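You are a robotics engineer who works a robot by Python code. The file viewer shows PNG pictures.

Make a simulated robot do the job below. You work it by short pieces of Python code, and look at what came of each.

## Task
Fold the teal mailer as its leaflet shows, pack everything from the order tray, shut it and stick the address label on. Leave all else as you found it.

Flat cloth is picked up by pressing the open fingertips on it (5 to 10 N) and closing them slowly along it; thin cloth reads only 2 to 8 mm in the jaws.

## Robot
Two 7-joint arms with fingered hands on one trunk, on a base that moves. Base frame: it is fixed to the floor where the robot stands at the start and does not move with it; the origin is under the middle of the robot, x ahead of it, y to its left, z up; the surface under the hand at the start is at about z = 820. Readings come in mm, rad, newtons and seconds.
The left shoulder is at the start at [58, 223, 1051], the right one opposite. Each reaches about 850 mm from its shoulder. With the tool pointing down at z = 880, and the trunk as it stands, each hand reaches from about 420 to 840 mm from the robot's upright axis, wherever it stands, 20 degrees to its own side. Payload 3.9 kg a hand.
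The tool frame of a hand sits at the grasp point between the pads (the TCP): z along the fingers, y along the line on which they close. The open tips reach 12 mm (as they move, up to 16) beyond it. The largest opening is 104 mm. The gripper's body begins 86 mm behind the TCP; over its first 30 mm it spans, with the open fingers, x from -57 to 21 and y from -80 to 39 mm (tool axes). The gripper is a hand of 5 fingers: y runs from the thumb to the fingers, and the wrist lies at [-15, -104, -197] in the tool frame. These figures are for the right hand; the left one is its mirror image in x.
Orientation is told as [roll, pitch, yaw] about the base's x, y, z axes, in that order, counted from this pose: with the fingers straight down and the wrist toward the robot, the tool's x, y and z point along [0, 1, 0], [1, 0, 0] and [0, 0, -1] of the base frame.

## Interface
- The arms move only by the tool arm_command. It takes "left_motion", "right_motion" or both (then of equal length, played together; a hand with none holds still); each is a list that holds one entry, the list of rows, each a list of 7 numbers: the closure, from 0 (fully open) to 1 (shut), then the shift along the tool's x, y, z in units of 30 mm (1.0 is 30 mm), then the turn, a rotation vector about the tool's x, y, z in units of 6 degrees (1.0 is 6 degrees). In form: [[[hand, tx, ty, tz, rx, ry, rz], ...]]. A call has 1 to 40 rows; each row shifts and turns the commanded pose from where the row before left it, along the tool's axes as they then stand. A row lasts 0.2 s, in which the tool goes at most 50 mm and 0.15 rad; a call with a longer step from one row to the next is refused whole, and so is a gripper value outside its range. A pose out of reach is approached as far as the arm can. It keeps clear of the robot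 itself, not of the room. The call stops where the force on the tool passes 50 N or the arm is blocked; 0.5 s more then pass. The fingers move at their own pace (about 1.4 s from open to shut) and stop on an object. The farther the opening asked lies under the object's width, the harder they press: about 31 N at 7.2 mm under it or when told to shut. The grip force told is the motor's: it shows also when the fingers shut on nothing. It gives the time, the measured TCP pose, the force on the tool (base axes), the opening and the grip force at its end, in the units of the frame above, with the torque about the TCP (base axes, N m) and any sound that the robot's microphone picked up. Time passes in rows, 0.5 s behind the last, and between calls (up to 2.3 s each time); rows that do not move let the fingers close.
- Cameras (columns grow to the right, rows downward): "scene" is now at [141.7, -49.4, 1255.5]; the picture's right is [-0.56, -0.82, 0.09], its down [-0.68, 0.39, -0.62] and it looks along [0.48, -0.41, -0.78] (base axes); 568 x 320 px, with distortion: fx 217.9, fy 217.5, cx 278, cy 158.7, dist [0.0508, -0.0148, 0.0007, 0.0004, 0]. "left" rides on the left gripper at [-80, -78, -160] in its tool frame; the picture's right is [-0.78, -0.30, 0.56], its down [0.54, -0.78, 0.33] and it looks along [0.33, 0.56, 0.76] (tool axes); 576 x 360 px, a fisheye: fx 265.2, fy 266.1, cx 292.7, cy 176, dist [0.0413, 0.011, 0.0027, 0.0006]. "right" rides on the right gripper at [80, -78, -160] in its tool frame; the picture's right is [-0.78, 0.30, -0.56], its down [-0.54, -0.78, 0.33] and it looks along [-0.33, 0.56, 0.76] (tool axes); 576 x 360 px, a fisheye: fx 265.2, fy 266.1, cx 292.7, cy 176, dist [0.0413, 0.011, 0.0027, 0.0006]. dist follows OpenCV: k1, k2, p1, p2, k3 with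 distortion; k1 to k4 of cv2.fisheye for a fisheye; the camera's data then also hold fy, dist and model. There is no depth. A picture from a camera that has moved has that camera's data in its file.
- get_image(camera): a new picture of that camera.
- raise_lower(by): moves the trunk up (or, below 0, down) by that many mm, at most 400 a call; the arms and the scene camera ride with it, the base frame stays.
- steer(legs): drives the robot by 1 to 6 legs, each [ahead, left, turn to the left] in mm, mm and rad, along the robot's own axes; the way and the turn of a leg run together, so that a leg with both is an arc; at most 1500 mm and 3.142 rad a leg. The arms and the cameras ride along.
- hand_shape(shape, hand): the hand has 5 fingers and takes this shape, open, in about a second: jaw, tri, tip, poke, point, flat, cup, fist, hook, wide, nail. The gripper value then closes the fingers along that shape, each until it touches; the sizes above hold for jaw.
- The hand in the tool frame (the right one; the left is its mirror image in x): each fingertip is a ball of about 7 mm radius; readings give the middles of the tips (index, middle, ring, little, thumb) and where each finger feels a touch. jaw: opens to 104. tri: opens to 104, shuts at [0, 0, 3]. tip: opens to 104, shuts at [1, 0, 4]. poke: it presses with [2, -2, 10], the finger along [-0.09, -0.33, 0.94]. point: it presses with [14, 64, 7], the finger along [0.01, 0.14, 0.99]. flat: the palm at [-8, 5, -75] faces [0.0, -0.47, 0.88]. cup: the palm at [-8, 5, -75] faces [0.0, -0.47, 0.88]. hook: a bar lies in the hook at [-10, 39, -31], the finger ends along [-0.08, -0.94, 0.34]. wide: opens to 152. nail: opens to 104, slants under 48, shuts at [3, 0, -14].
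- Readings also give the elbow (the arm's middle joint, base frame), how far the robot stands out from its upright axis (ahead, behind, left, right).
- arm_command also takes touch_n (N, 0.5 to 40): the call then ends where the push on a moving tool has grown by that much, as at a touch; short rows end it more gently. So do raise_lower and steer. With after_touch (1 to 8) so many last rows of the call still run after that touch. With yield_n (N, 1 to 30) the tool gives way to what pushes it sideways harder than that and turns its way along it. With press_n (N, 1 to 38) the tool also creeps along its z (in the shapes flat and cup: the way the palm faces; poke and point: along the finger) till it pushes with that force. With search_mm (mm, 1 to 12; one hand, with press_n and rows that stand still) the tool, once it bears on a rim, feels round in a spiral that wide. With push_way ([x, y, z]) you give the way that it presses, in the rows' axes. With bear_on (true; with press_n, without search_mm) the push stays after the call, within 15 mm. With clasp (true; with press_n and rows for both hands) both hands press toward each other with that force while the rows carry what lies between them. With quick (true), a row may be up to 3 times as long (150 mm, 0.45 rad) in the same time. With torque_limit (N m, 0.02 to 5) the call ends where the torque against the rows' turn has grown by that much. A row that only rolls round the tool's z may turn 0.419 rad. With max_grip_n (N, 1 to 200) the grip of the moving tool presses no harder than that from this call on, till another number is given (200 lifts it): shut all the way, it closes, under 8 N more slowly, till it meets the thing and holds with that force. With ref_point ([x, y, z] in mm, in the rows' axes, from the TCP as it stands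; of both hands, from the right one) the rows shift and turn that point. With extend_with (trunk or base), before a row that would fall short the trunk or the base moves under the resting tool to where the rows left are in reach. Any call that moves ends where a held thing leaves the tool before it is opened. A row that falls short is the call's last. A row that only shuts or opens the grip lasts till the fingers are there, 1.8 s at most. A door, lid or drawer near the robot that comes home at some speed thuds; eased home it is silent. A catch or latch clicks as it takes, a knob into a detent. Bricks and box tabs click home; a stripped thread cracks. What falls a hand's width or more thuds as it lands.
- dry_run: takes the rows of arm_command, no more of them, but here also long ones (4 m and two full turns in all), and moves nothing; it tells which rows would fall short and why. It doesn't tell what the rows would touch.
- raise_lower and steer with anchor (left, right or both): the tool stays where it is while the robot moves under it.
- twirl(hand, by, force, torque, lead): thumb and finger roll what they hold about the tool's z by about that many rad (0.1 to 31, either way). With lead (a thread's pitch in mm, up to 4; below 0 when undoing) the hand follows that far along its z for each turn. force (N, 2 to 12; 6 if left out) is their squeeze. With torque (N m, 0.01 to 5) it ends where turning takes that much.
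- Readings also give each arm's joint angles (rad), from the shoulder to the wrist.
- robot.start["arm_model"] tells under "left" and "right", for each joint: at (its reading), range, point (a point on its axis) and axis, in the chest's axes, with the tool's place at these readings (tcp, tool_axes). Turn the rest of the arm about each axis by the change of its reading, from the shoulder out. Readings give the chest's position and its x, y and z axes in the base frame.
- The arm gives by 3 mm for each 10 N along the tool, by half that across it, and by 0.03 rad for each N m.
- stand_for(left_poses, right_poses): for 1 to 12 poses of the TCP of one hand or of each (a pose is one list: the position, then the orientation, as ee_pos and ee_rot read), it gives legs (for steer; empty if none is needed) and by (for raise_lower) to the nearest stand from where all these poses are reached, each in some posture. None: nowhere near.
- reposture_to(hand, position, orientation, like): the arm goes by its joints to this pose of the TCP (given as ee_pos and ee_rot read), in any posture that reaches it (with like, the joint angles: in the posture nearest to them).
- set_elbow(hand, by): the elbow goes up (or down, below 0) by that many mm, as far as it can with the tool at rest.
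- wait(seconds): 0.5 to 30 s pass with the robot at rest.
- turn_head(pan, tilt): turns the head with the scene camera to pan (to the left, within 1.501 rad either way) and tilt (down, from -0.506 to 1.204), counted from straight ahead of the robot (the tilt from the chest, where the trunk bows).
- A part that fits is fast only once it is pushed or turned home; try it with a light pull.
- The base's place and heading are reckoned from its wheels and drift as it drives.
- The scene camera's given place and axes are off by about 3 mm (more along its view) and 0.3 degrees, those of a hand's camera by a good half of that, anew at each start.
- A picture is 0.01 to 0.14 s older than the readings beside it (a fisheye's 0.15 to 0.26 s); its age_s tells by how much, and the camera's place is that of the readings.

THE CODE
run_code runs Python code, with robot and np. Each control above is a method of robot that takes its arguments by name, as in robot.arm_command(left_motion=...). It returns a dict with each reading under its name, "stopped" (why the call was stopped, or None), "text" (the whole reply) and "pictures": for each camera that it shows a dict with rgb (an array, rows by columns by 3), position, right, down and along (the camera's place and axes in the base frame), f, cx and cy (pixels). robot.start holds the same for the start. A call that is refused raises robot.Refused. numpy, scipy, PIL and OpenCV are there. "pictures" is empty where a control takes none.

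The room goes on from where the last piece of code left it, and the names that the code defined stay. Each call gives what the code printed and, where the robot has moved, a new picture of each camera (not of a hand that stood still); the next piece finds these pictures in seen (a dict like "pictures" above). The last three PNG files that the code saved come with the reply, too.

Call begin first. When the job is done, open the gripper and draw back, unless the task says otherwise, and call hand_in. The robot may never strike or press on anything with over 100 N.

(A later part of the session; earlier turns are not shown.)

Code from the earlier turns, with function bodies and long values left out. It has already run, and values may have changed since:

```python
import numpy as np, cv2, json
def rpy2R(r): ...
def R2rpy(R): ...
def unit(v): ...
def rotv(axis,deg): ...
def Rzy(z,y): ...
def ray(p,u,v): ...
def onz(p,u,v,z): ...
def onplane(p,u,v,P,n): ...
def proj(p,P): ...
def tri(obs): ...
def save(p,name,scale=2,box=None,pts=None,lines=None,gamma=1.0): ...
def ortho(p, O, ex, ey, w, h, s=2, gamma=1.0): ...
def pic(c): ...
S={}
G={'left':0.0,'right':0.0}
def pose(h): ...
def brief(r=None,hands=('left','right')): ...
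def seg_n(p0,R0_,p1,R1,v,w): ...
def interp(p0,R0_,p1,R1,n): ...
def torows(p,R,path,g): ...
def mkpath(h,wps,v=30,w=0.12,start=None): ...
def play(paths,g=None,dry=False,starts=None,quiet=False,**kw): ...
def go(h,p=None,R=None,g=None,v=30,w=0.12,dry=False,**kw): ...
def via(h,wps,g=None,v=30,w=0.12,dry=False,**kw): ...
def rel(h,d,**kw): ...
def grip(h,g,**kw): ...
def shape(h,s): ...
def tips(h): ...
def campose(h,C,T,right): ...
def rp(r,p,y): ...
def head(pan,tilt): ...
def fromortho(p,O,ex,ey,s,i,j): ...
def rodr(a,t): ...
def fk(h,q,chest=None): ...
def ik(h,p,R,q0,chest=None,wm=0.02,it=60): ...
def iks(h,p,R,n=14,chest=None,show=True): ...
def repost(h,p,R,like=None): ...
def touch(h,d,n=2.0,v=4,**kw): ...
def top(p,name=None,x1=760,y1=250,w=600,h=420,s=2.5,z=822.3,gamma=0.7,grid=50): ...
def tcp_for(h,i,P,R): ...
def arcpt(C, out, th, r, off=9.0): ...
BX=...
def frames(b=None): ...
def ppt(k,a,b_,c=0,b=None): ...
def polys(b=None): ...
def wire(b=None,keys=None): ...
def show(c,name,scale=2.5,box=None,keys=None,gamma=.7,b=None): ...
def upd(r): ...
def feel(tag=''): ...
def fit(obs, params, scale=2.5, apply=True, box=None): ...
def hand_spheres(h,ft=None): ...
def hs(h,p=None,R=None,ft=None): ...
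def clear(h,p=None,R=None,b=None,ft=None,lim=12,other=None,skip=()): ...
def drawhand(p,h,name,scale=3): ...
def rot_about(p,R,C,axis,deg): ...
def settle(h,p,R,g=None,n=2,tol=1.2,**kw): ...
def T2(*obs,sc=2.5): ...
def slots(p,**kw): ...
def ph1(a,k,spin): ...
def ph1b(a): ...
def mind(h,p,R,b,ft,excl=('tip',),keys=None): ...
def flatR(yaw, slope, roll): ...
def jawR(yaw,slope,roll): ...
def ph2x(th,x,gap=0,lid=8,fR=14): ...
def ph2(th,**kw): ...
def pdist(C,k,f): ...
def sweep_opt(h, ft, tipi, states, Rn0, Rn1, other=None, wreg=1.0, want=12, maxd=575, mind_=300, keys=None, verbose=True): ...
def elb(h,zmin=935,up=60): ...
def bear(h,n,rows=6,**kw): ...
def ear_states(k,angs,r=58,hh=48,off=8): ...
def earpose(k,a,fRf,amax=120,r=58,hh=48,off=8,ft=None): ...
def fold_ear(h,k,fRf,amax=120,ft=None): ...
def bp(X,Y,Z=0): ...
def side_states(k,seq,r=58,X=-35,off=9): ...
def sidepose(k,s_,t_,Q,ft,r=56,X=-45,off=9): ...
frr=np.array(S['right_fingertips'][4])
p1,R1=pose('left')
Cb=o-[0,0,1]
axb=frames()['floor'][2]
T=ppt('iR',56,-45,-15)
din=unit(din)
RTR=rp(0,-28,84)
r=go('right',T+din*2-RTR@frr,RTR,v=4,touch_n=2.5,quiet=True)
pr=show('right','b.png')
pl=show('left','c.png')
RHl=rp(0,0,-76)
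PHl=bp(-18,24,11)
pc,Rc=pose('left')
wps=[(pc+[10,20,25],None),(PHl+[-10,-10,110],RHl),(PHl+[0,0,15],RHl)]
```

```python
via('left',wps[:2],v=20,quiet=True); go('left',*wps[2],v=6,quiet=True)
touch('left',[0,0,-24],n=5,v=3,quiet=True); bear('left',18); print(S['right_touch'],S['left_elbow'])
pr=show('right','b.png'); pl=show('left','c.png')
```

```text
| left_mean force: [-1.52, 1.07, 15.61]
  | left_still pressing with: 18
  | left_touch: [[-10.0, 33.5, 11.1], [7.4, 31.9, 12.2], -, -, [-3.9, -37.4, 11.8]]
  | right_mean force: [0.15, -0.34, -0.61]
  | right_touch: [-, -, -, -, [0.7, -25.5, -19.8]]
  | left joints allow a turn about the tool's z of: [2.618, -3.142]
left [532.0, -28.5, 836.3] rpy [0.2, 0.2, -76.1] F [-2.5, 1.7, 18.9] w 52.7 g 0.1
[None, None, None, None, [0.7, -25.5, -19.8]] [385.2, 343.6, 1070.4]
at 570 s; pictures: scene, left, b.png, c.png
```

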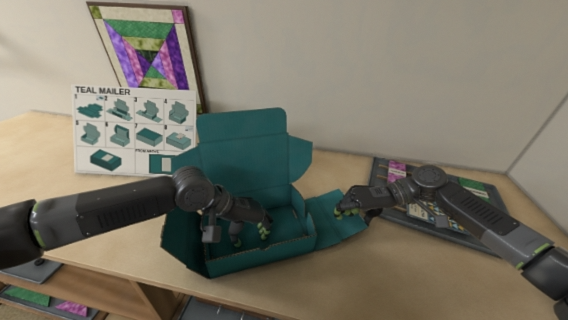

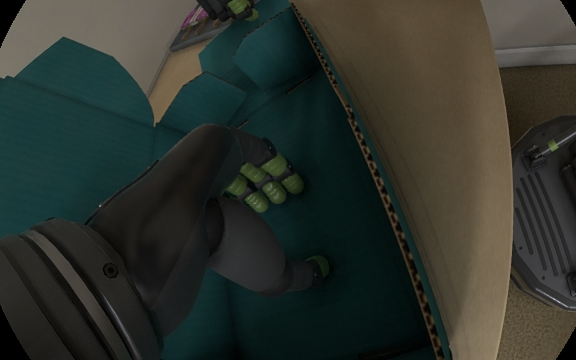

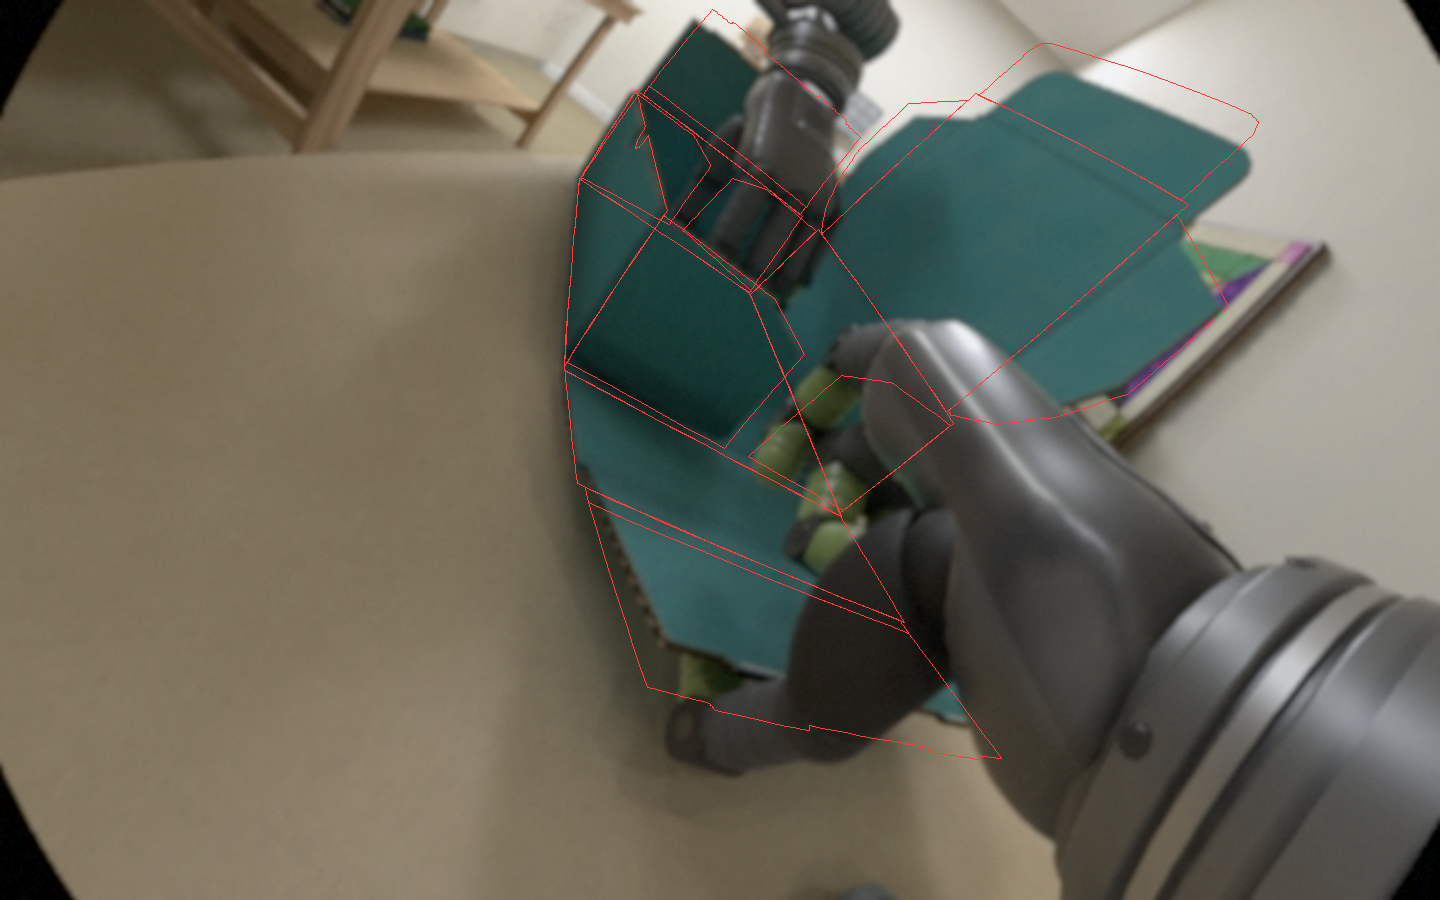

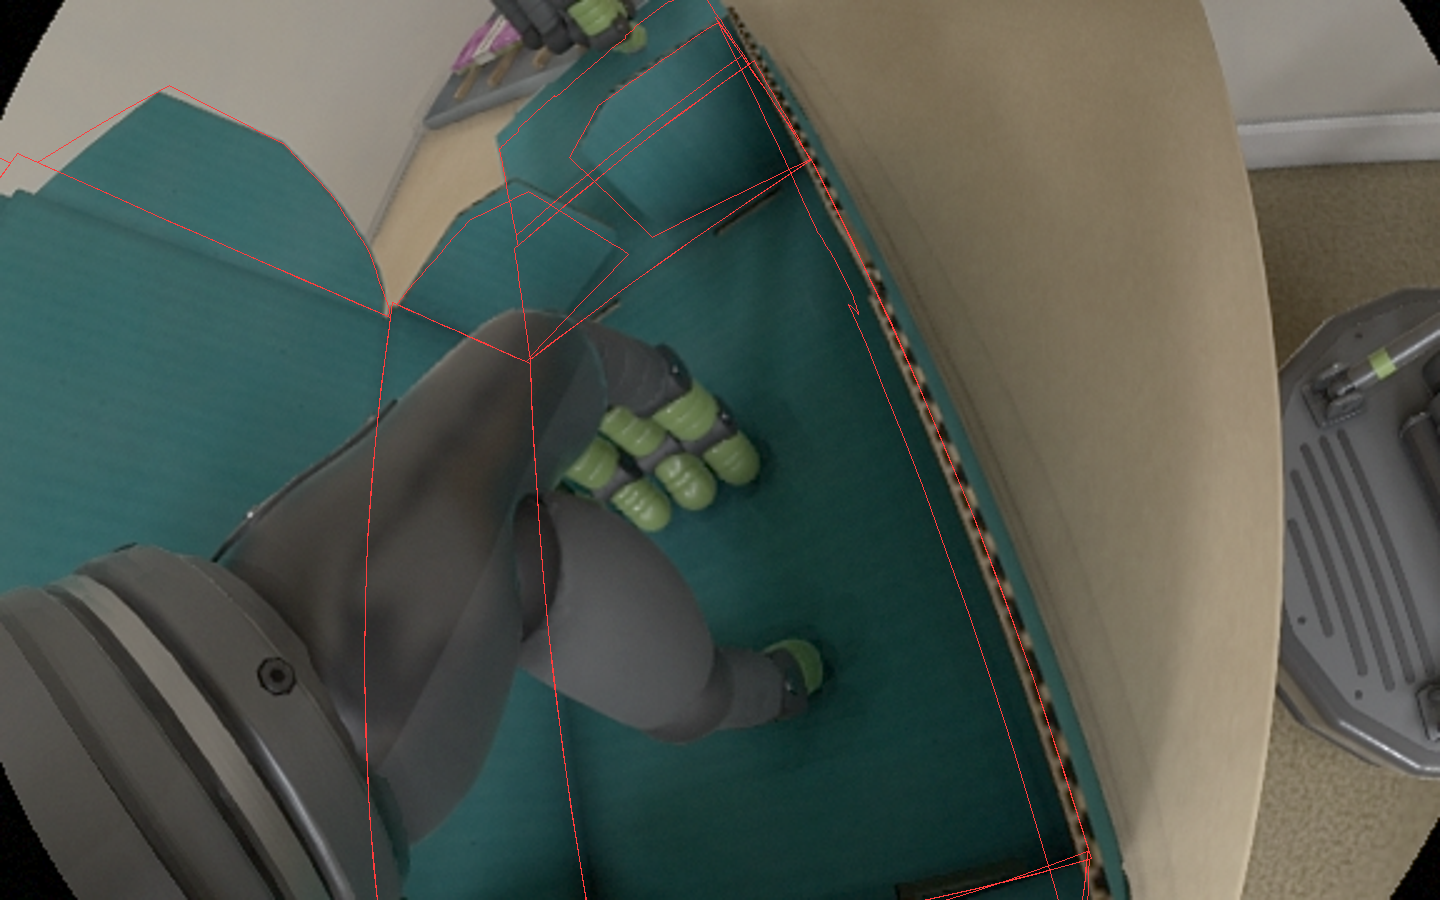

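```python
BX.update(x=552,y=-49.5,yaw=6.7,F=84,B=84,lid=-4,fR=8,eBR=80)
RTR=rp(0,-26,86)
for s_,t_ in [(16,16),(30,20),(45,20),(60,20),(72,20),(82,22),(90,22),(92,28)]:
    r=go('right',*sidepose('R',s_,t_,RTR,frr,X=-42),v=5,quiet=True); feel(str(s_)); elb('right')
    if not S['right_touch'] or r['stopped']: break
BX.update(SR=90,tR=14,iR=14)
pr=show('right','b.png'); pl=show('left','c.png')
```

```text
16 L [-1.73, 0.62, 18.06] [0, 1, 4] R [-0.27, -0.2, -0.69] [4]
30 L [-1.29, -0.55, 17.98] [0, 1, 4] R [-0.32, -0.73, -0.64] [4]
45 L [-0.9, 0.75, 17.23] [0, 1, 4] R [0.12, -0.6, -0.46] [4]
60 L [-0.01, -0.9, 17.81] [0, 1, 4] R [0.28, -0.9, -0.37] [4]
72 L [-0.13, -0.92, 16.9] [0, 1, 4] R [-0.37, -0.88, -0.18] [4]
82 L [-0.04, -0.79, 17.57] [0, 1, 4] R [0.3, -0.43, -0.48] [4]
90 L [-0.12, 0.16, 17.85] [0, 1, 4] R [0.47, -1.37, -0.19] [4]
92 L [-0.26, -0.6, 17.97] [0, 1, 4] R [1.12, -1.86, 0.5] [4]
at 588 s; pictures: scene, right, b.png, c.png
```

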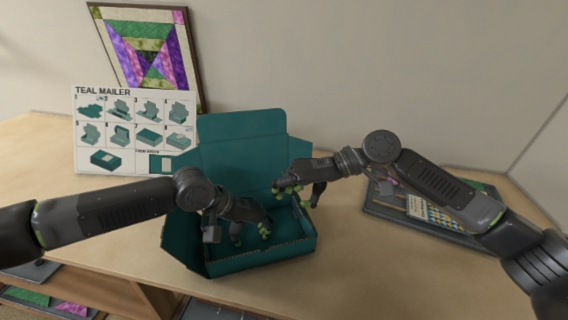

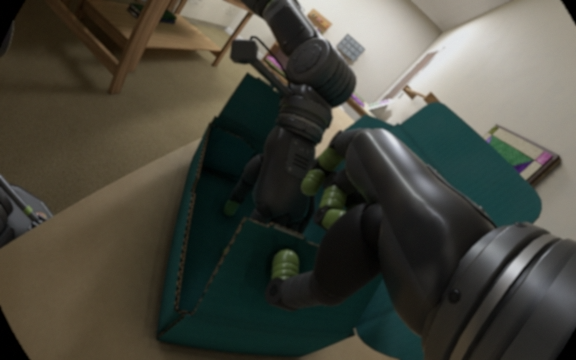

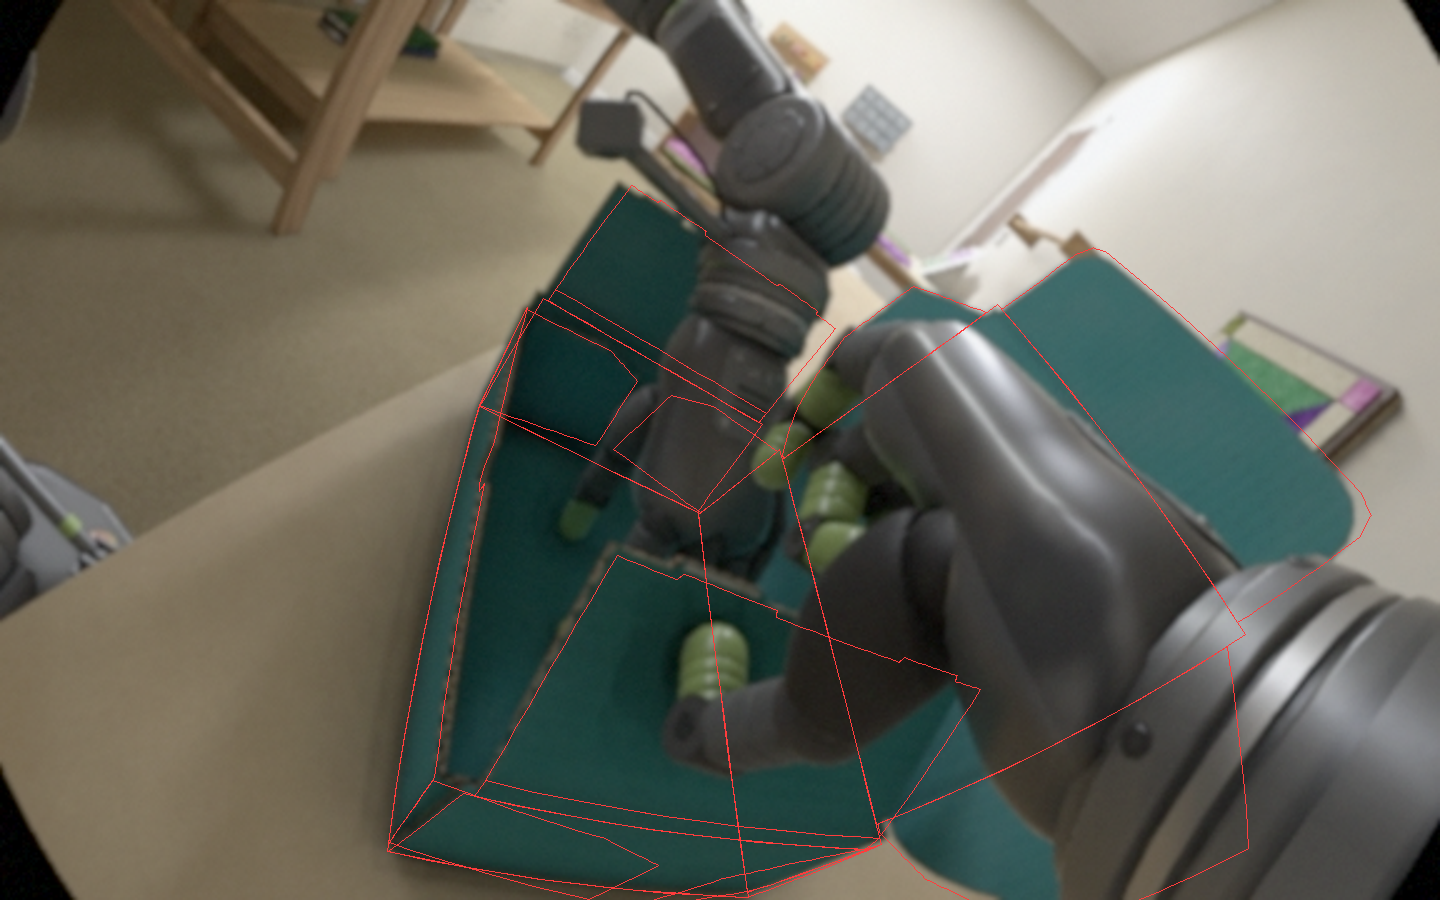

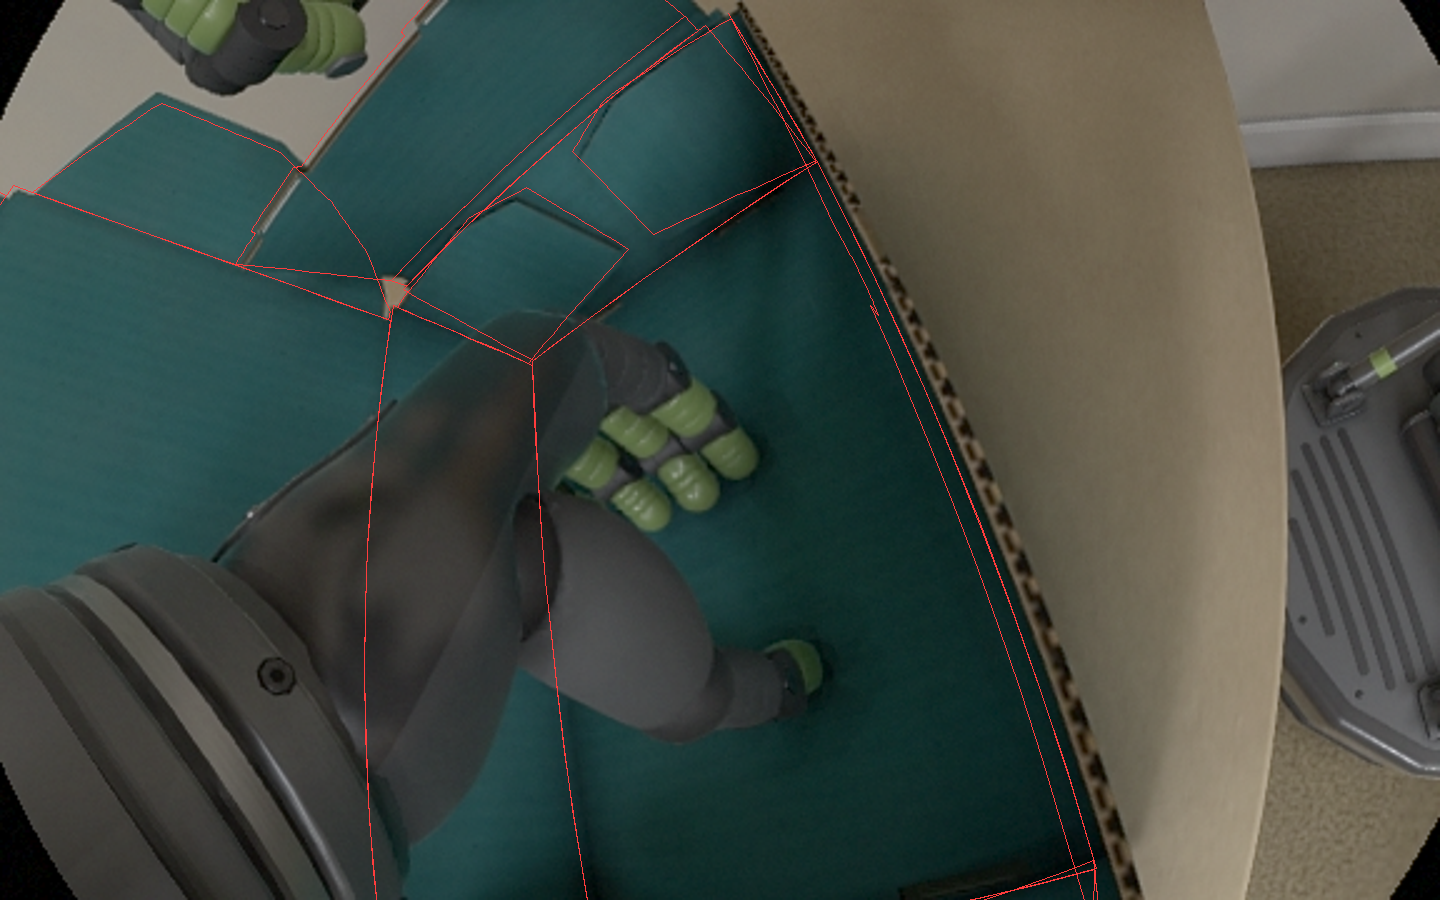

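```python
via('right',[sidepose('R',s_,t_,RTR,frr,X=-42) for s_,t_ in [(85,15),(75,5),(68,3)]],v=6,quiet=True); feel()
rel('right',[0,-45,45],v=12,quiet=True); rel('right',[0,-50,10],v=12,quiet=True)
shape('right','jaw'); grip('right',0.4,quiet=True); print(S['right_fingertips'])
def jawtips(h,g):
    m=1 if h=='right' else -1; y=59-53*g
    return np.array([[5.8*m,y-.5,3.5],[-11.2*m,y+.5,4.3],[-27.5*m,y+1,0.1],[-43*m,y+2,-14],[0.6*m,-y,2.5]])
def rollpose(k,s_,t,r=52,X=-14,g=None,sq=0):
    h='right' if k=='R' else 'left'; sg=1 if k=='R' else -1
    b=dict(BX); b['S'+k]=s_; b['t'+k]=t/2; b['i'+k]=t/2
    pit=np.interp(t,[0,105,150,180],[-15,-15,-3,0]); Q=rp(0,pit,BX['yaw']+90*sg)
    P=ppt('i'+k,r,X,-8.5,b); o,u,w,n=frames(b)['S'+k]
    if g is None:
        D=((P-o)@n+9.5-sq)/(Q[:,1]@n); g=float(np.clip((118-D)/106,0.4,1)) if t>100 else 0.4
    ft=jawtips(h,g); return P-Q@np.array([0,(ft[0,1]+ft[1,1])/2,3.8]),Q,g,b,ft
q0=np.array(S['right_joint angles'])
for s_,t in [(70,5),(90,25),(90,60),(90,90),(90,110),(90,130),(90,150),(90,165),(90,180)]:
    p,Q,g,b,ft=rollpose('R',s_,t); q0,e,m,pts=ik('right',p,Q,q0)
    print(s_,t,p.round(),round(g,2),'ik',round(e),round(m,2),pts[3].round(),clear('right',p,Q,b,ft,lim=8,other=hs('left')))
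```

```text
L [-0.27, 1.02, 17.6] [0, 1, 4] R [-0.1, -0.31, -0.11] []
[[5.4, 37.9, 3.8], [-10.3, 38.2, 3.3], [-27.3, 38.5, -0.5], [-41.8, 37.4, -10.3], [-0.5, -39.3, 2.6]]
70 5 [ 563. -263.  942.] 0.4 ik 0 0.43 [ 310. -484. 1035.] iR:f1 -8,f2 -8,f0 -7,tip3 -2
90 25 [ 555. -198.  950.] 0.4 ik 0 0.54 [ 323. -469. 1030.] iR:tip1 0,tip0 1,tip2 2,f1 2
90 60 [ 552. -169.  932.] 0.4 ik 0 0.6 [ 328. -460. 1017.] iR:tip1 0,tip0 1,tip2 4
90 90 [ 550. -156.  906.] 0.4 ik 0 0.64 [ 328. -454. 1002.] eFR:tip4 0 | SR:tip4 7 | tR:tip4 7 | iR:tip1 0,tip0 1,tip2 4
90 110 [ 550. -153.  888.] 0.45 ik 0 0.65 [ 327. -451.  995.] eFR:tip4 -7,thumb 2 | SR:tip4 1 | iR:tip1 0,tip0 0,tip2 4 | other:tip1-f1 30
90 130 [ 550. -155.  873.] 0.52 ik 0 0.66 [ 331. -449. 1002.] eFR:tip4 -7,thumb 2 | SR:tip4 1 | iR:tip0 0,tip1 1,tip2 4 | other:f1-f1 27
90 150 [ 551. -161.  861.] 0.64 ik 0 0.66 [ 336. -448. 1011.] eFR:tip4 -7,thumb 1 | SR:tip4 1 | iR:tip0 0,tip1 1,tip2 3 | other:f1-f1 28
90 165 [ 552. -166.  854.] 0.74 ik 0 0.67 [ 335. -450. 1014.] eFR:tip4 -7,thumb 2 | SR:tip4 1 | iR:tip0 0,tip1 1,tip2 2,tip3 7 | other:f1-f1 32
90 180 [ 552. -173.  849.] 0.87 ik 0 0.67 [ 335. -452. 1017.] eFR:tip4 -7,thumb 2 | SR:tip4 0 | iR:tip0 0,tip1 1,tip2 2,tip3 3
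at 598 s; pictures: scene, right, left
```

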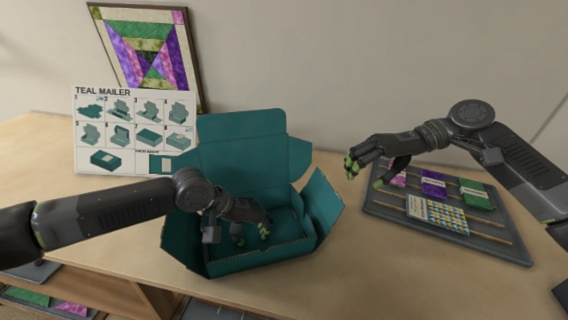

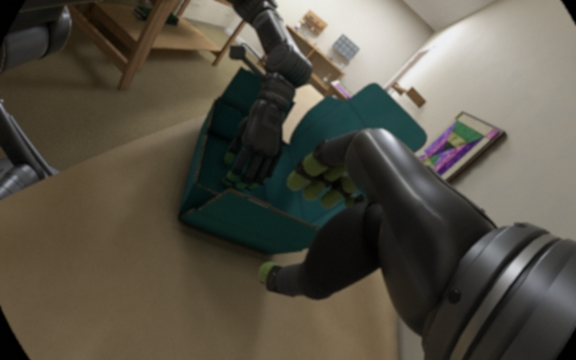

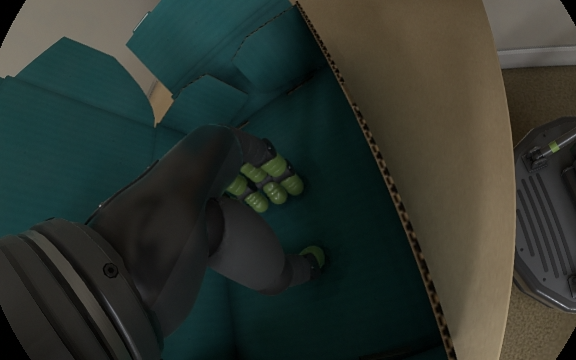

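```python
def rollto(k,s_,t,v=4,**kw):
    h='right' if k=='R' else 'left'; mg=kw.pop('max_grip_n',None)
    p,Q,g,b,ft=rollpose(k,s_,t,**kw); pa=mkpath(h,[(p,Q)],v=v,w=0.04)
    if abs(g-G[h])<0.03: g=G[h]
    n=len(pa); k2={} if mg is None else {'max_grip_n':mg}
    # closure changes in steps of at least 3 mm
    gs=np.linspace(G[h],g,n+1)[1:]; last=G[h]; out=[]
    for i,x in enumerate(gs):
        if abs(x-last)>=0.032 and (abs(g-x)>=0.032 or i==n-1): last=x
        out.append(last)
    r=play({h:pa},g={h:out},quiet=True,**k2); feel('%d %d g%.2f w%.0f'%(s_,t,G[h],S[h+'_width']))
    for l in r['text'].split('\n'):
        if any(x in l.lower() for x in('sound','click','stop','heard')): print('   ',l)
    elb(h); return r
p,Q,g,b,ft=rollpose('R',58,0); settle('right',p+[0,0,5],Q,v=12)
for s_,t in [(70,8),(82,18),(90,28),(90,50),(90,72),(90,90),(90,100)]:
    r=rollto('R',s_,t,v=5)
    if r['stopped']: break
BX.update(SR=90,tR=50,iR=50,eFR=89,eBR=89)
pr=show('right','b.png'); pl=show('left','c.png'); ps=show('scene','a.png',scale=6,box=(200,140,380,290))
```

```text
70 8 g0.40 w62 L [1.03, -1.87, 17.13] [0, 1, 4] R [0.38, -0.25, -0.27] []
82 18 g0.40 w62 L [0.81, -2.06, 17.39] [0, 1, 4] R [0.28, -0.67, 0.09] [1]
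90 28 g0.40 w63 L [0.86, -1.88, 17.14] [0, 1, 4] R [0.97, -1.21, 0.39] [1]
90 50 g0.40 w61 L [0.96, -1.63, 17.49] [0, 1, 4] R [0.18, -2.69, 1.13] [0]
90 72 g0.40 w64 L [0.81, -2.01, 17.53] [0, 1, 4] R [0.07, -0.69, 1.53] [0]
90 90 g0.40 w61 L [0.7, -1.69, 17.53] [0, 1, 4] R [0.47, -0.48, 2.54] [1]
90 100 g0.40 w62 L [0.98, -2.21, 16.95] [0, 1, 4] R [-0.4, -1.01, 3.83] [1]
at 616 s; pictures: scene, right, b.png, c.png, a.png
```

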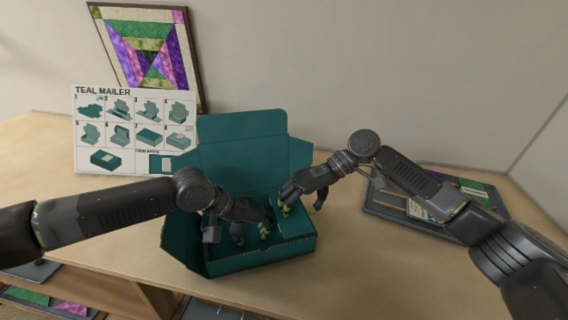

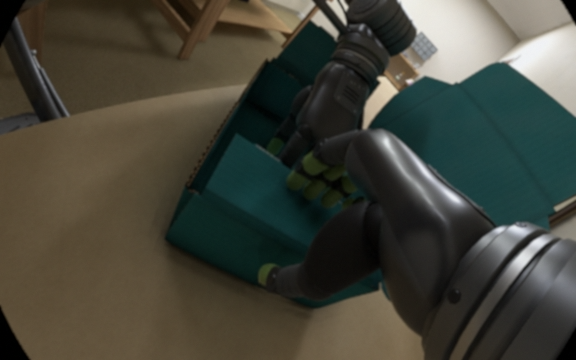

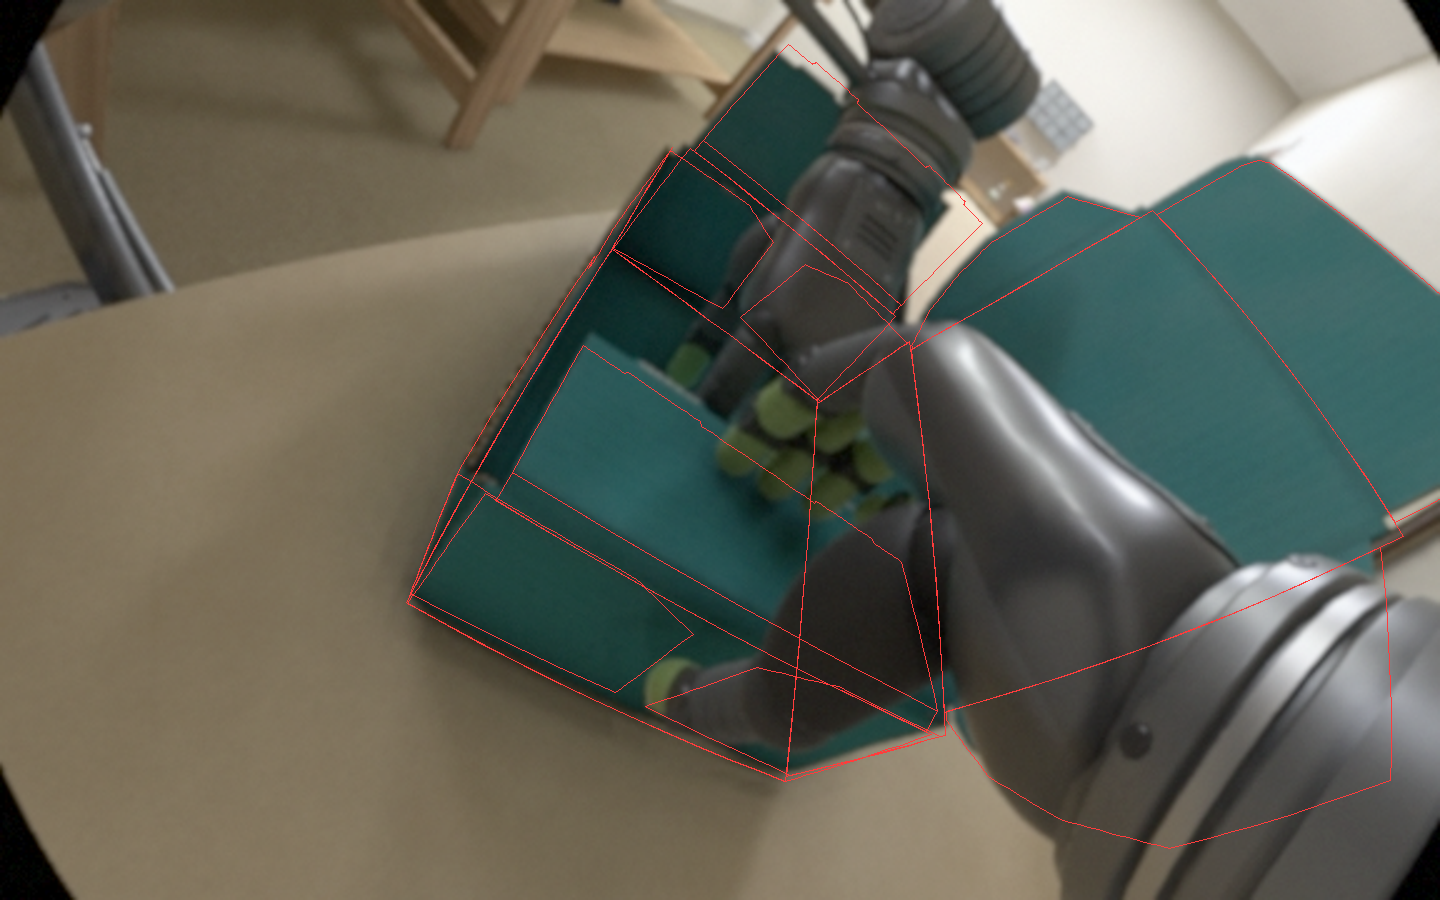

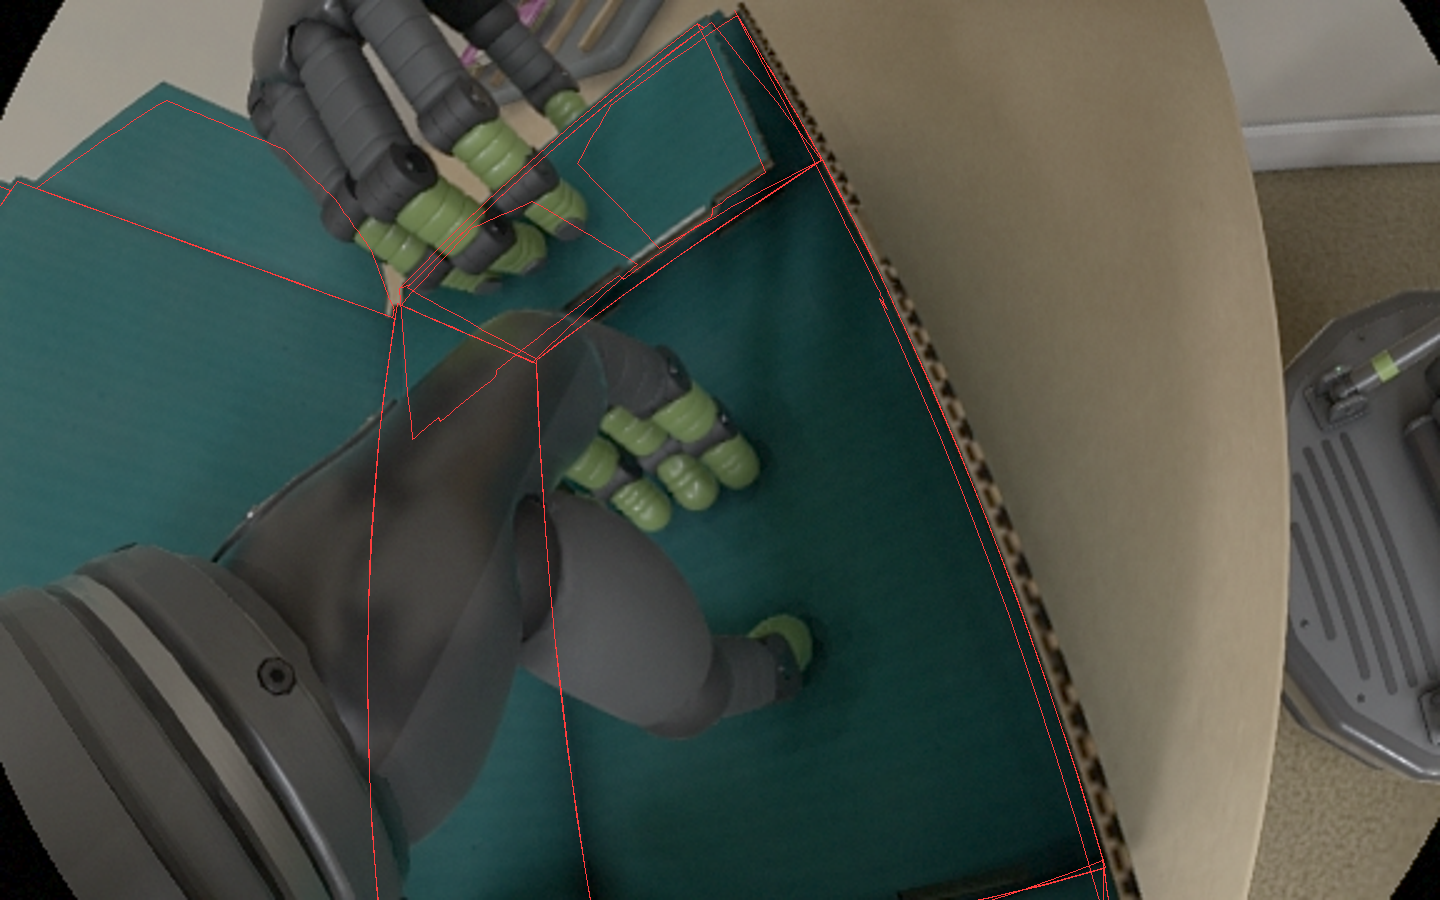

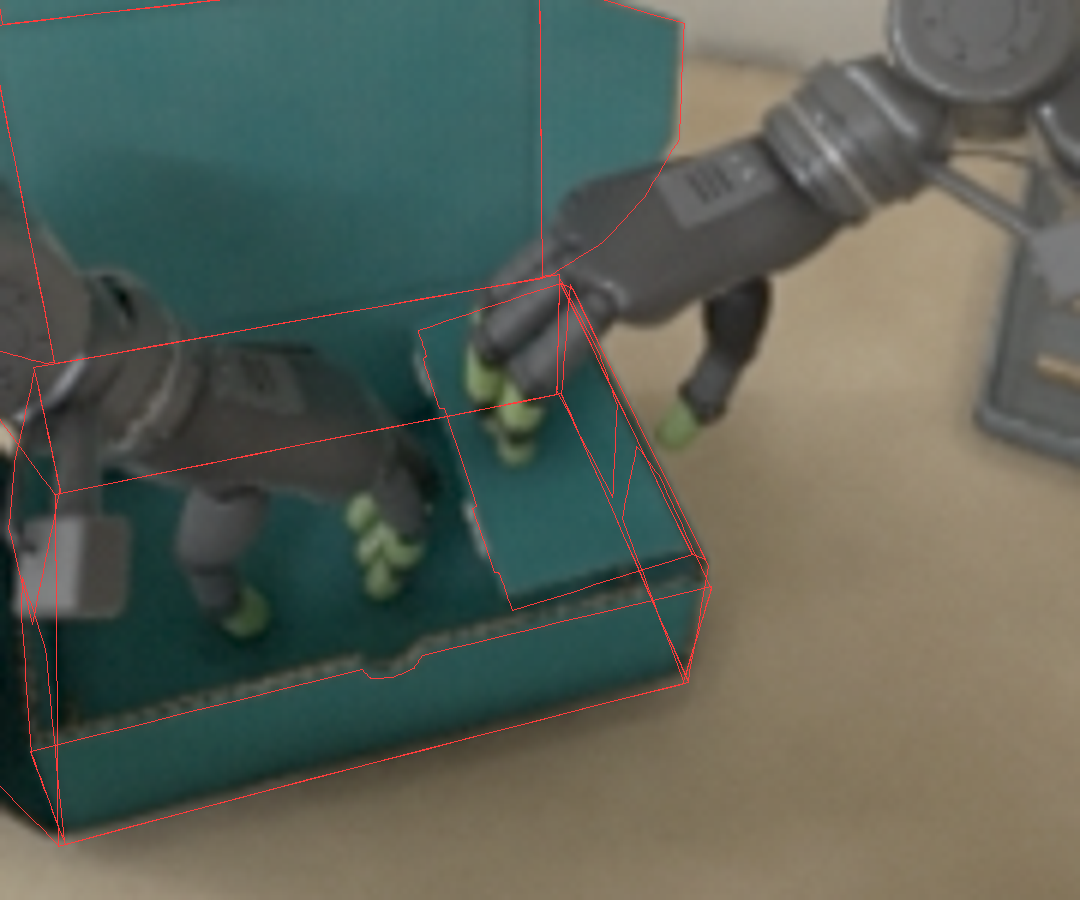

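```python
for s_,t in [(90,112),(90,125),(90,138),(90,150)]:
    r=rollto('R',s_,t,v=3,max_grip_n=20); print('    grip',S['right_grasp_force'],S['right_touch'])
    if r['stopped'] or abs(S['right_mean force'][2])>14: break
BX.update(tR=t/2,iR=t/2)
pr=show('right','b.png'); pl=show('left','c.png'); ps=show('scene','a.png',scale=6,box=(200,140,380,290))
```

```text
90 112 g0.46 w53 L [0.69, -2.32, 17.18] [0, 1, 4] R [-0.2, -0.02, 1.65] [1]
    grip 0.1 [None, [-11.8, 34.8, 11.5], None, None, None]
90 125 g0.50 w51 L [0.18, -2.4, 17.17] [0, 1, 4] R [0.33, 1.28, 3.02] [1]
    grip 0.0 [None, [-14.9, 32.3, 11.4], None, None, None]
90 138 g0.56 w46 L [1.15, -2.95, 16.93] [0, 4] R [-0.72, 2.1, 4.78] [0, 1]
    grip 0.1 [[6.8, 26.3, 7.0], [-13.3, 29.1, 10.9], None, None, None]
90 150 g0.64 w42 L [0.8, -2.14, 18.12] [0, 4] R [0.78, 5.84, 10.16] [0, 1, 2, 4]
    grip 5.4 [[6.3, 24.4, 6.6], [-15.2, 28.4, 9.7], [-27.8, 22.4, 5.1], None, [0.5, -18.1, 2.8]]
at 623 s; pictures: scene, right, b.png, c.png, a.png
```

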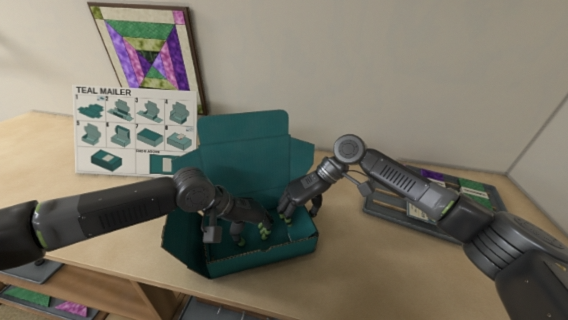

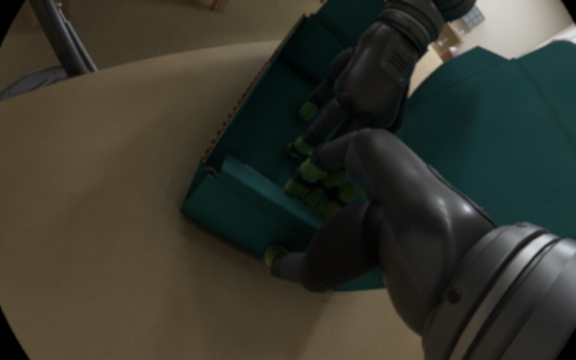

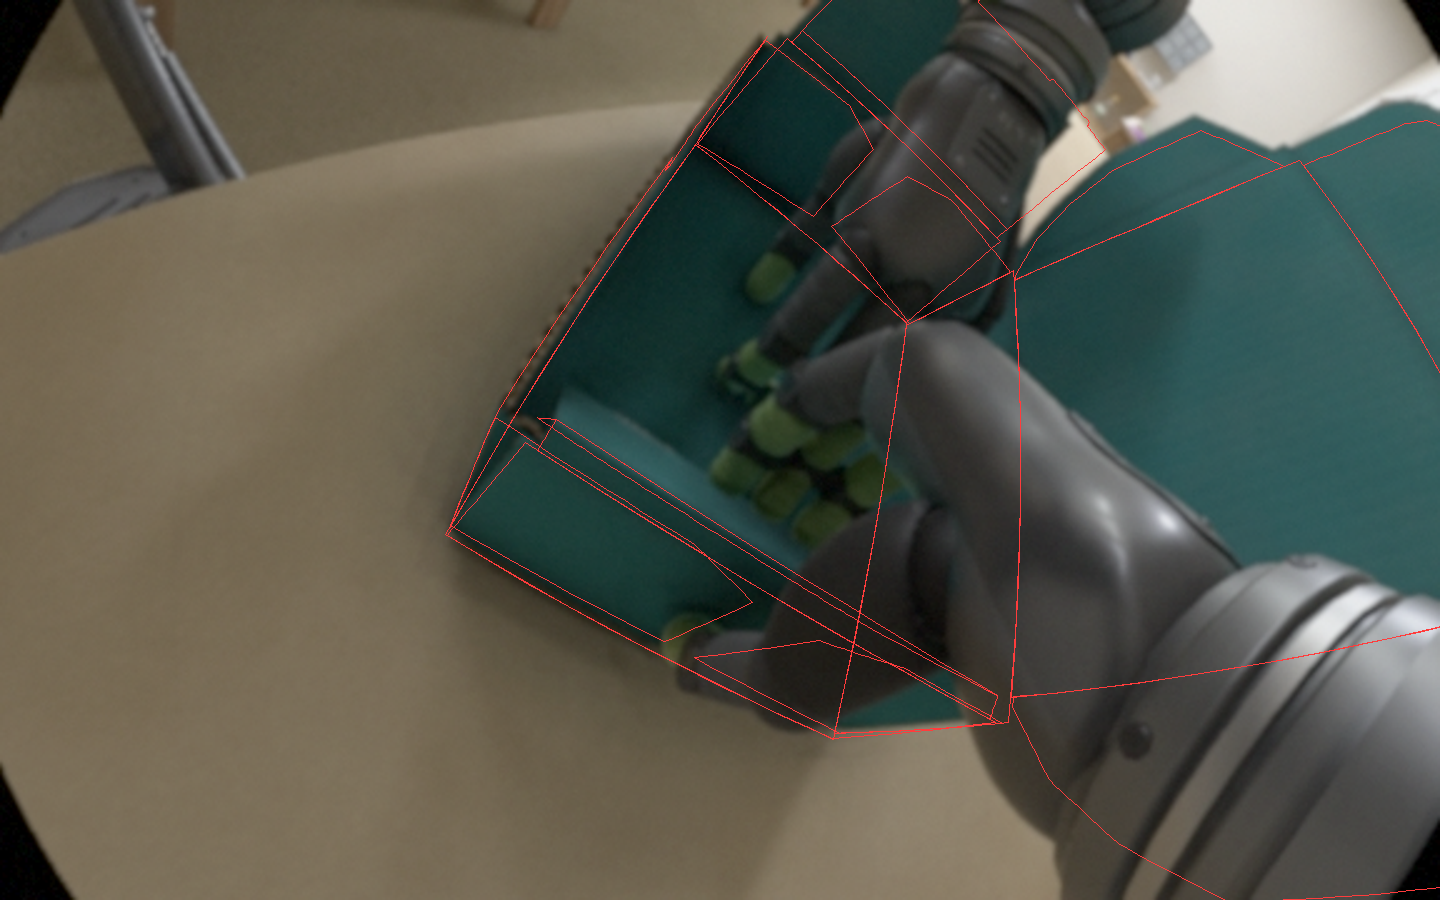

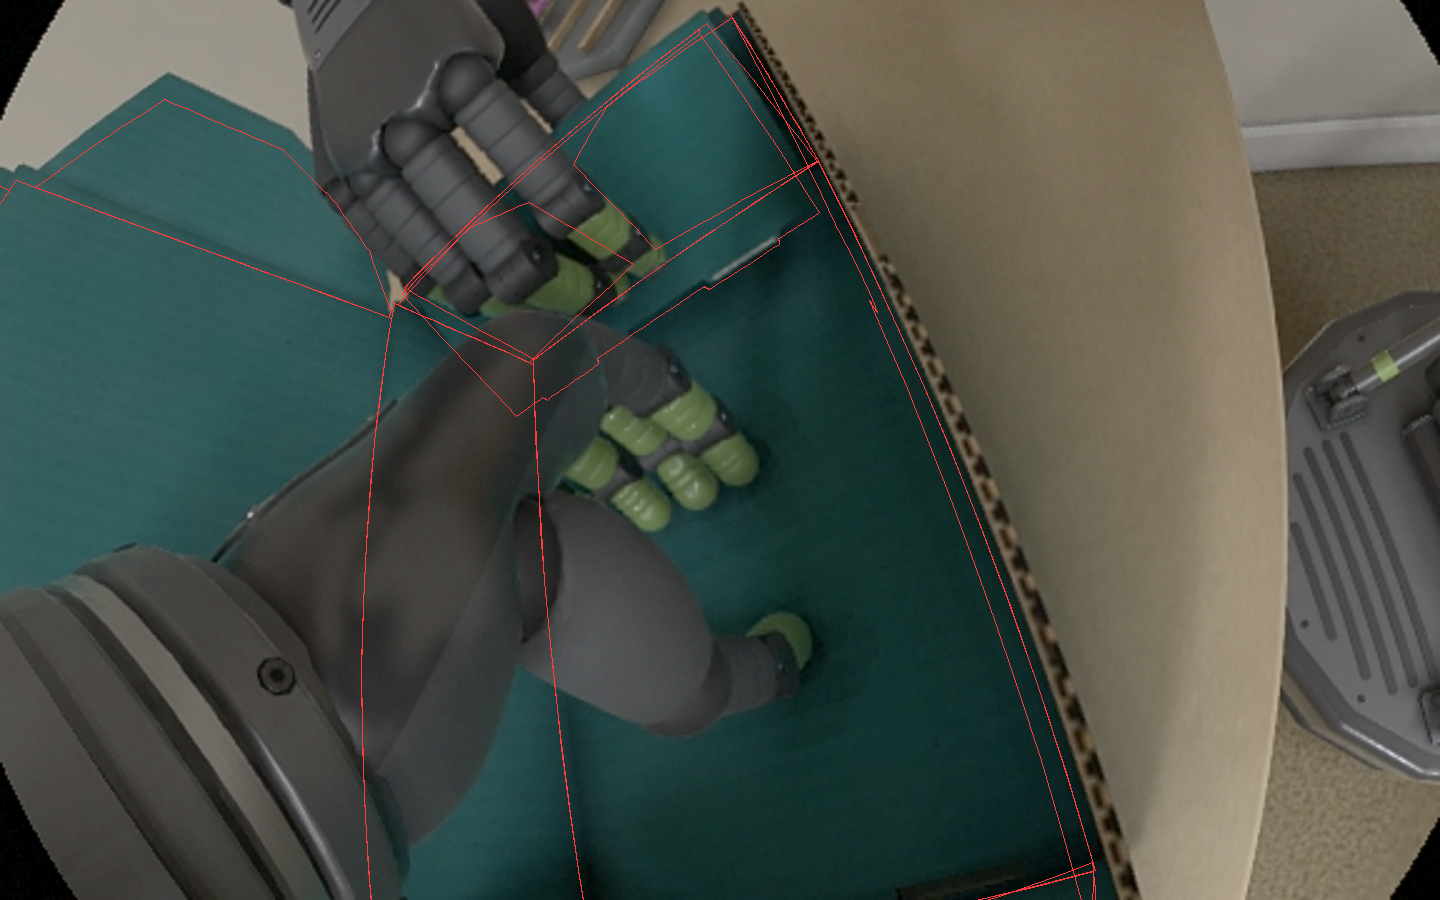

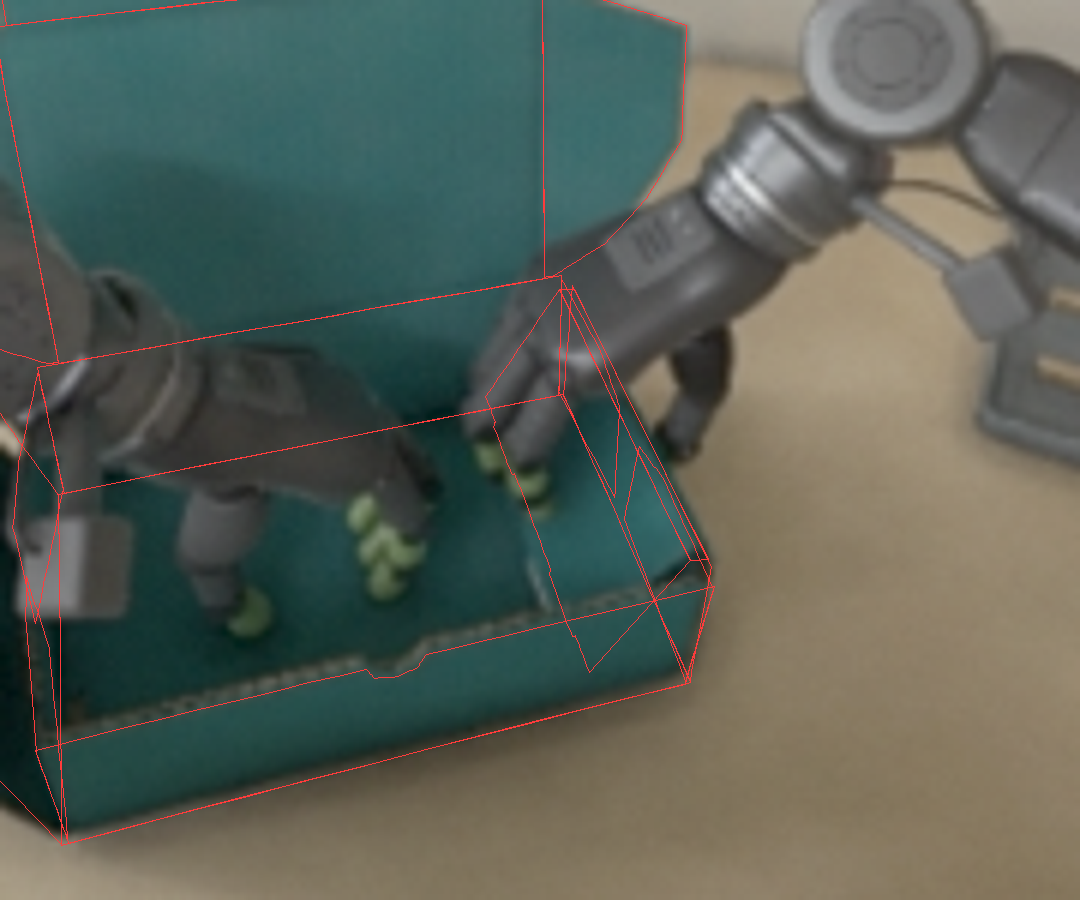

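```python
save(pr,'a.png',12,box=(175,130,265,220),gamma=.55)
save(pl,'b.png',10,box=(230,0,350,130),gamma=.55)
save(ps,'c.png',14,box=(270,195,335,260),gamma=.55)
print(S['right_fingertips'],tips('right').round(1), [[round(float((t-frames()['SR'][0])@v),1) for v in frames()['SR'][1:]] for t in tips('right')])
```

```text
[[6.3, 29.2, 4.2], [-11.0, 30.3, 2.9], [-27.5, 27.5, 1.7], [-42.8, 24.6, -11.4], [0.0, -25.6, 3.5]] [[ 541.1 -131.5  863.4]
 [ 558.2 -128.4  864.8]
 [ 574.9 -129.3  865.9]
 [ 590.5 -131.   878.8]
 [ 553.9 -185.1  861.1]] [[41.9, -20.4, 45.9], [43.3, -3.1, 46.9], [44.4, 13.4, 44.1], [57.3, 28.7, 40.5], [39.6, -13.9, -8.9]]
at 623 s; pictures: a.png, b.png, c.png
```

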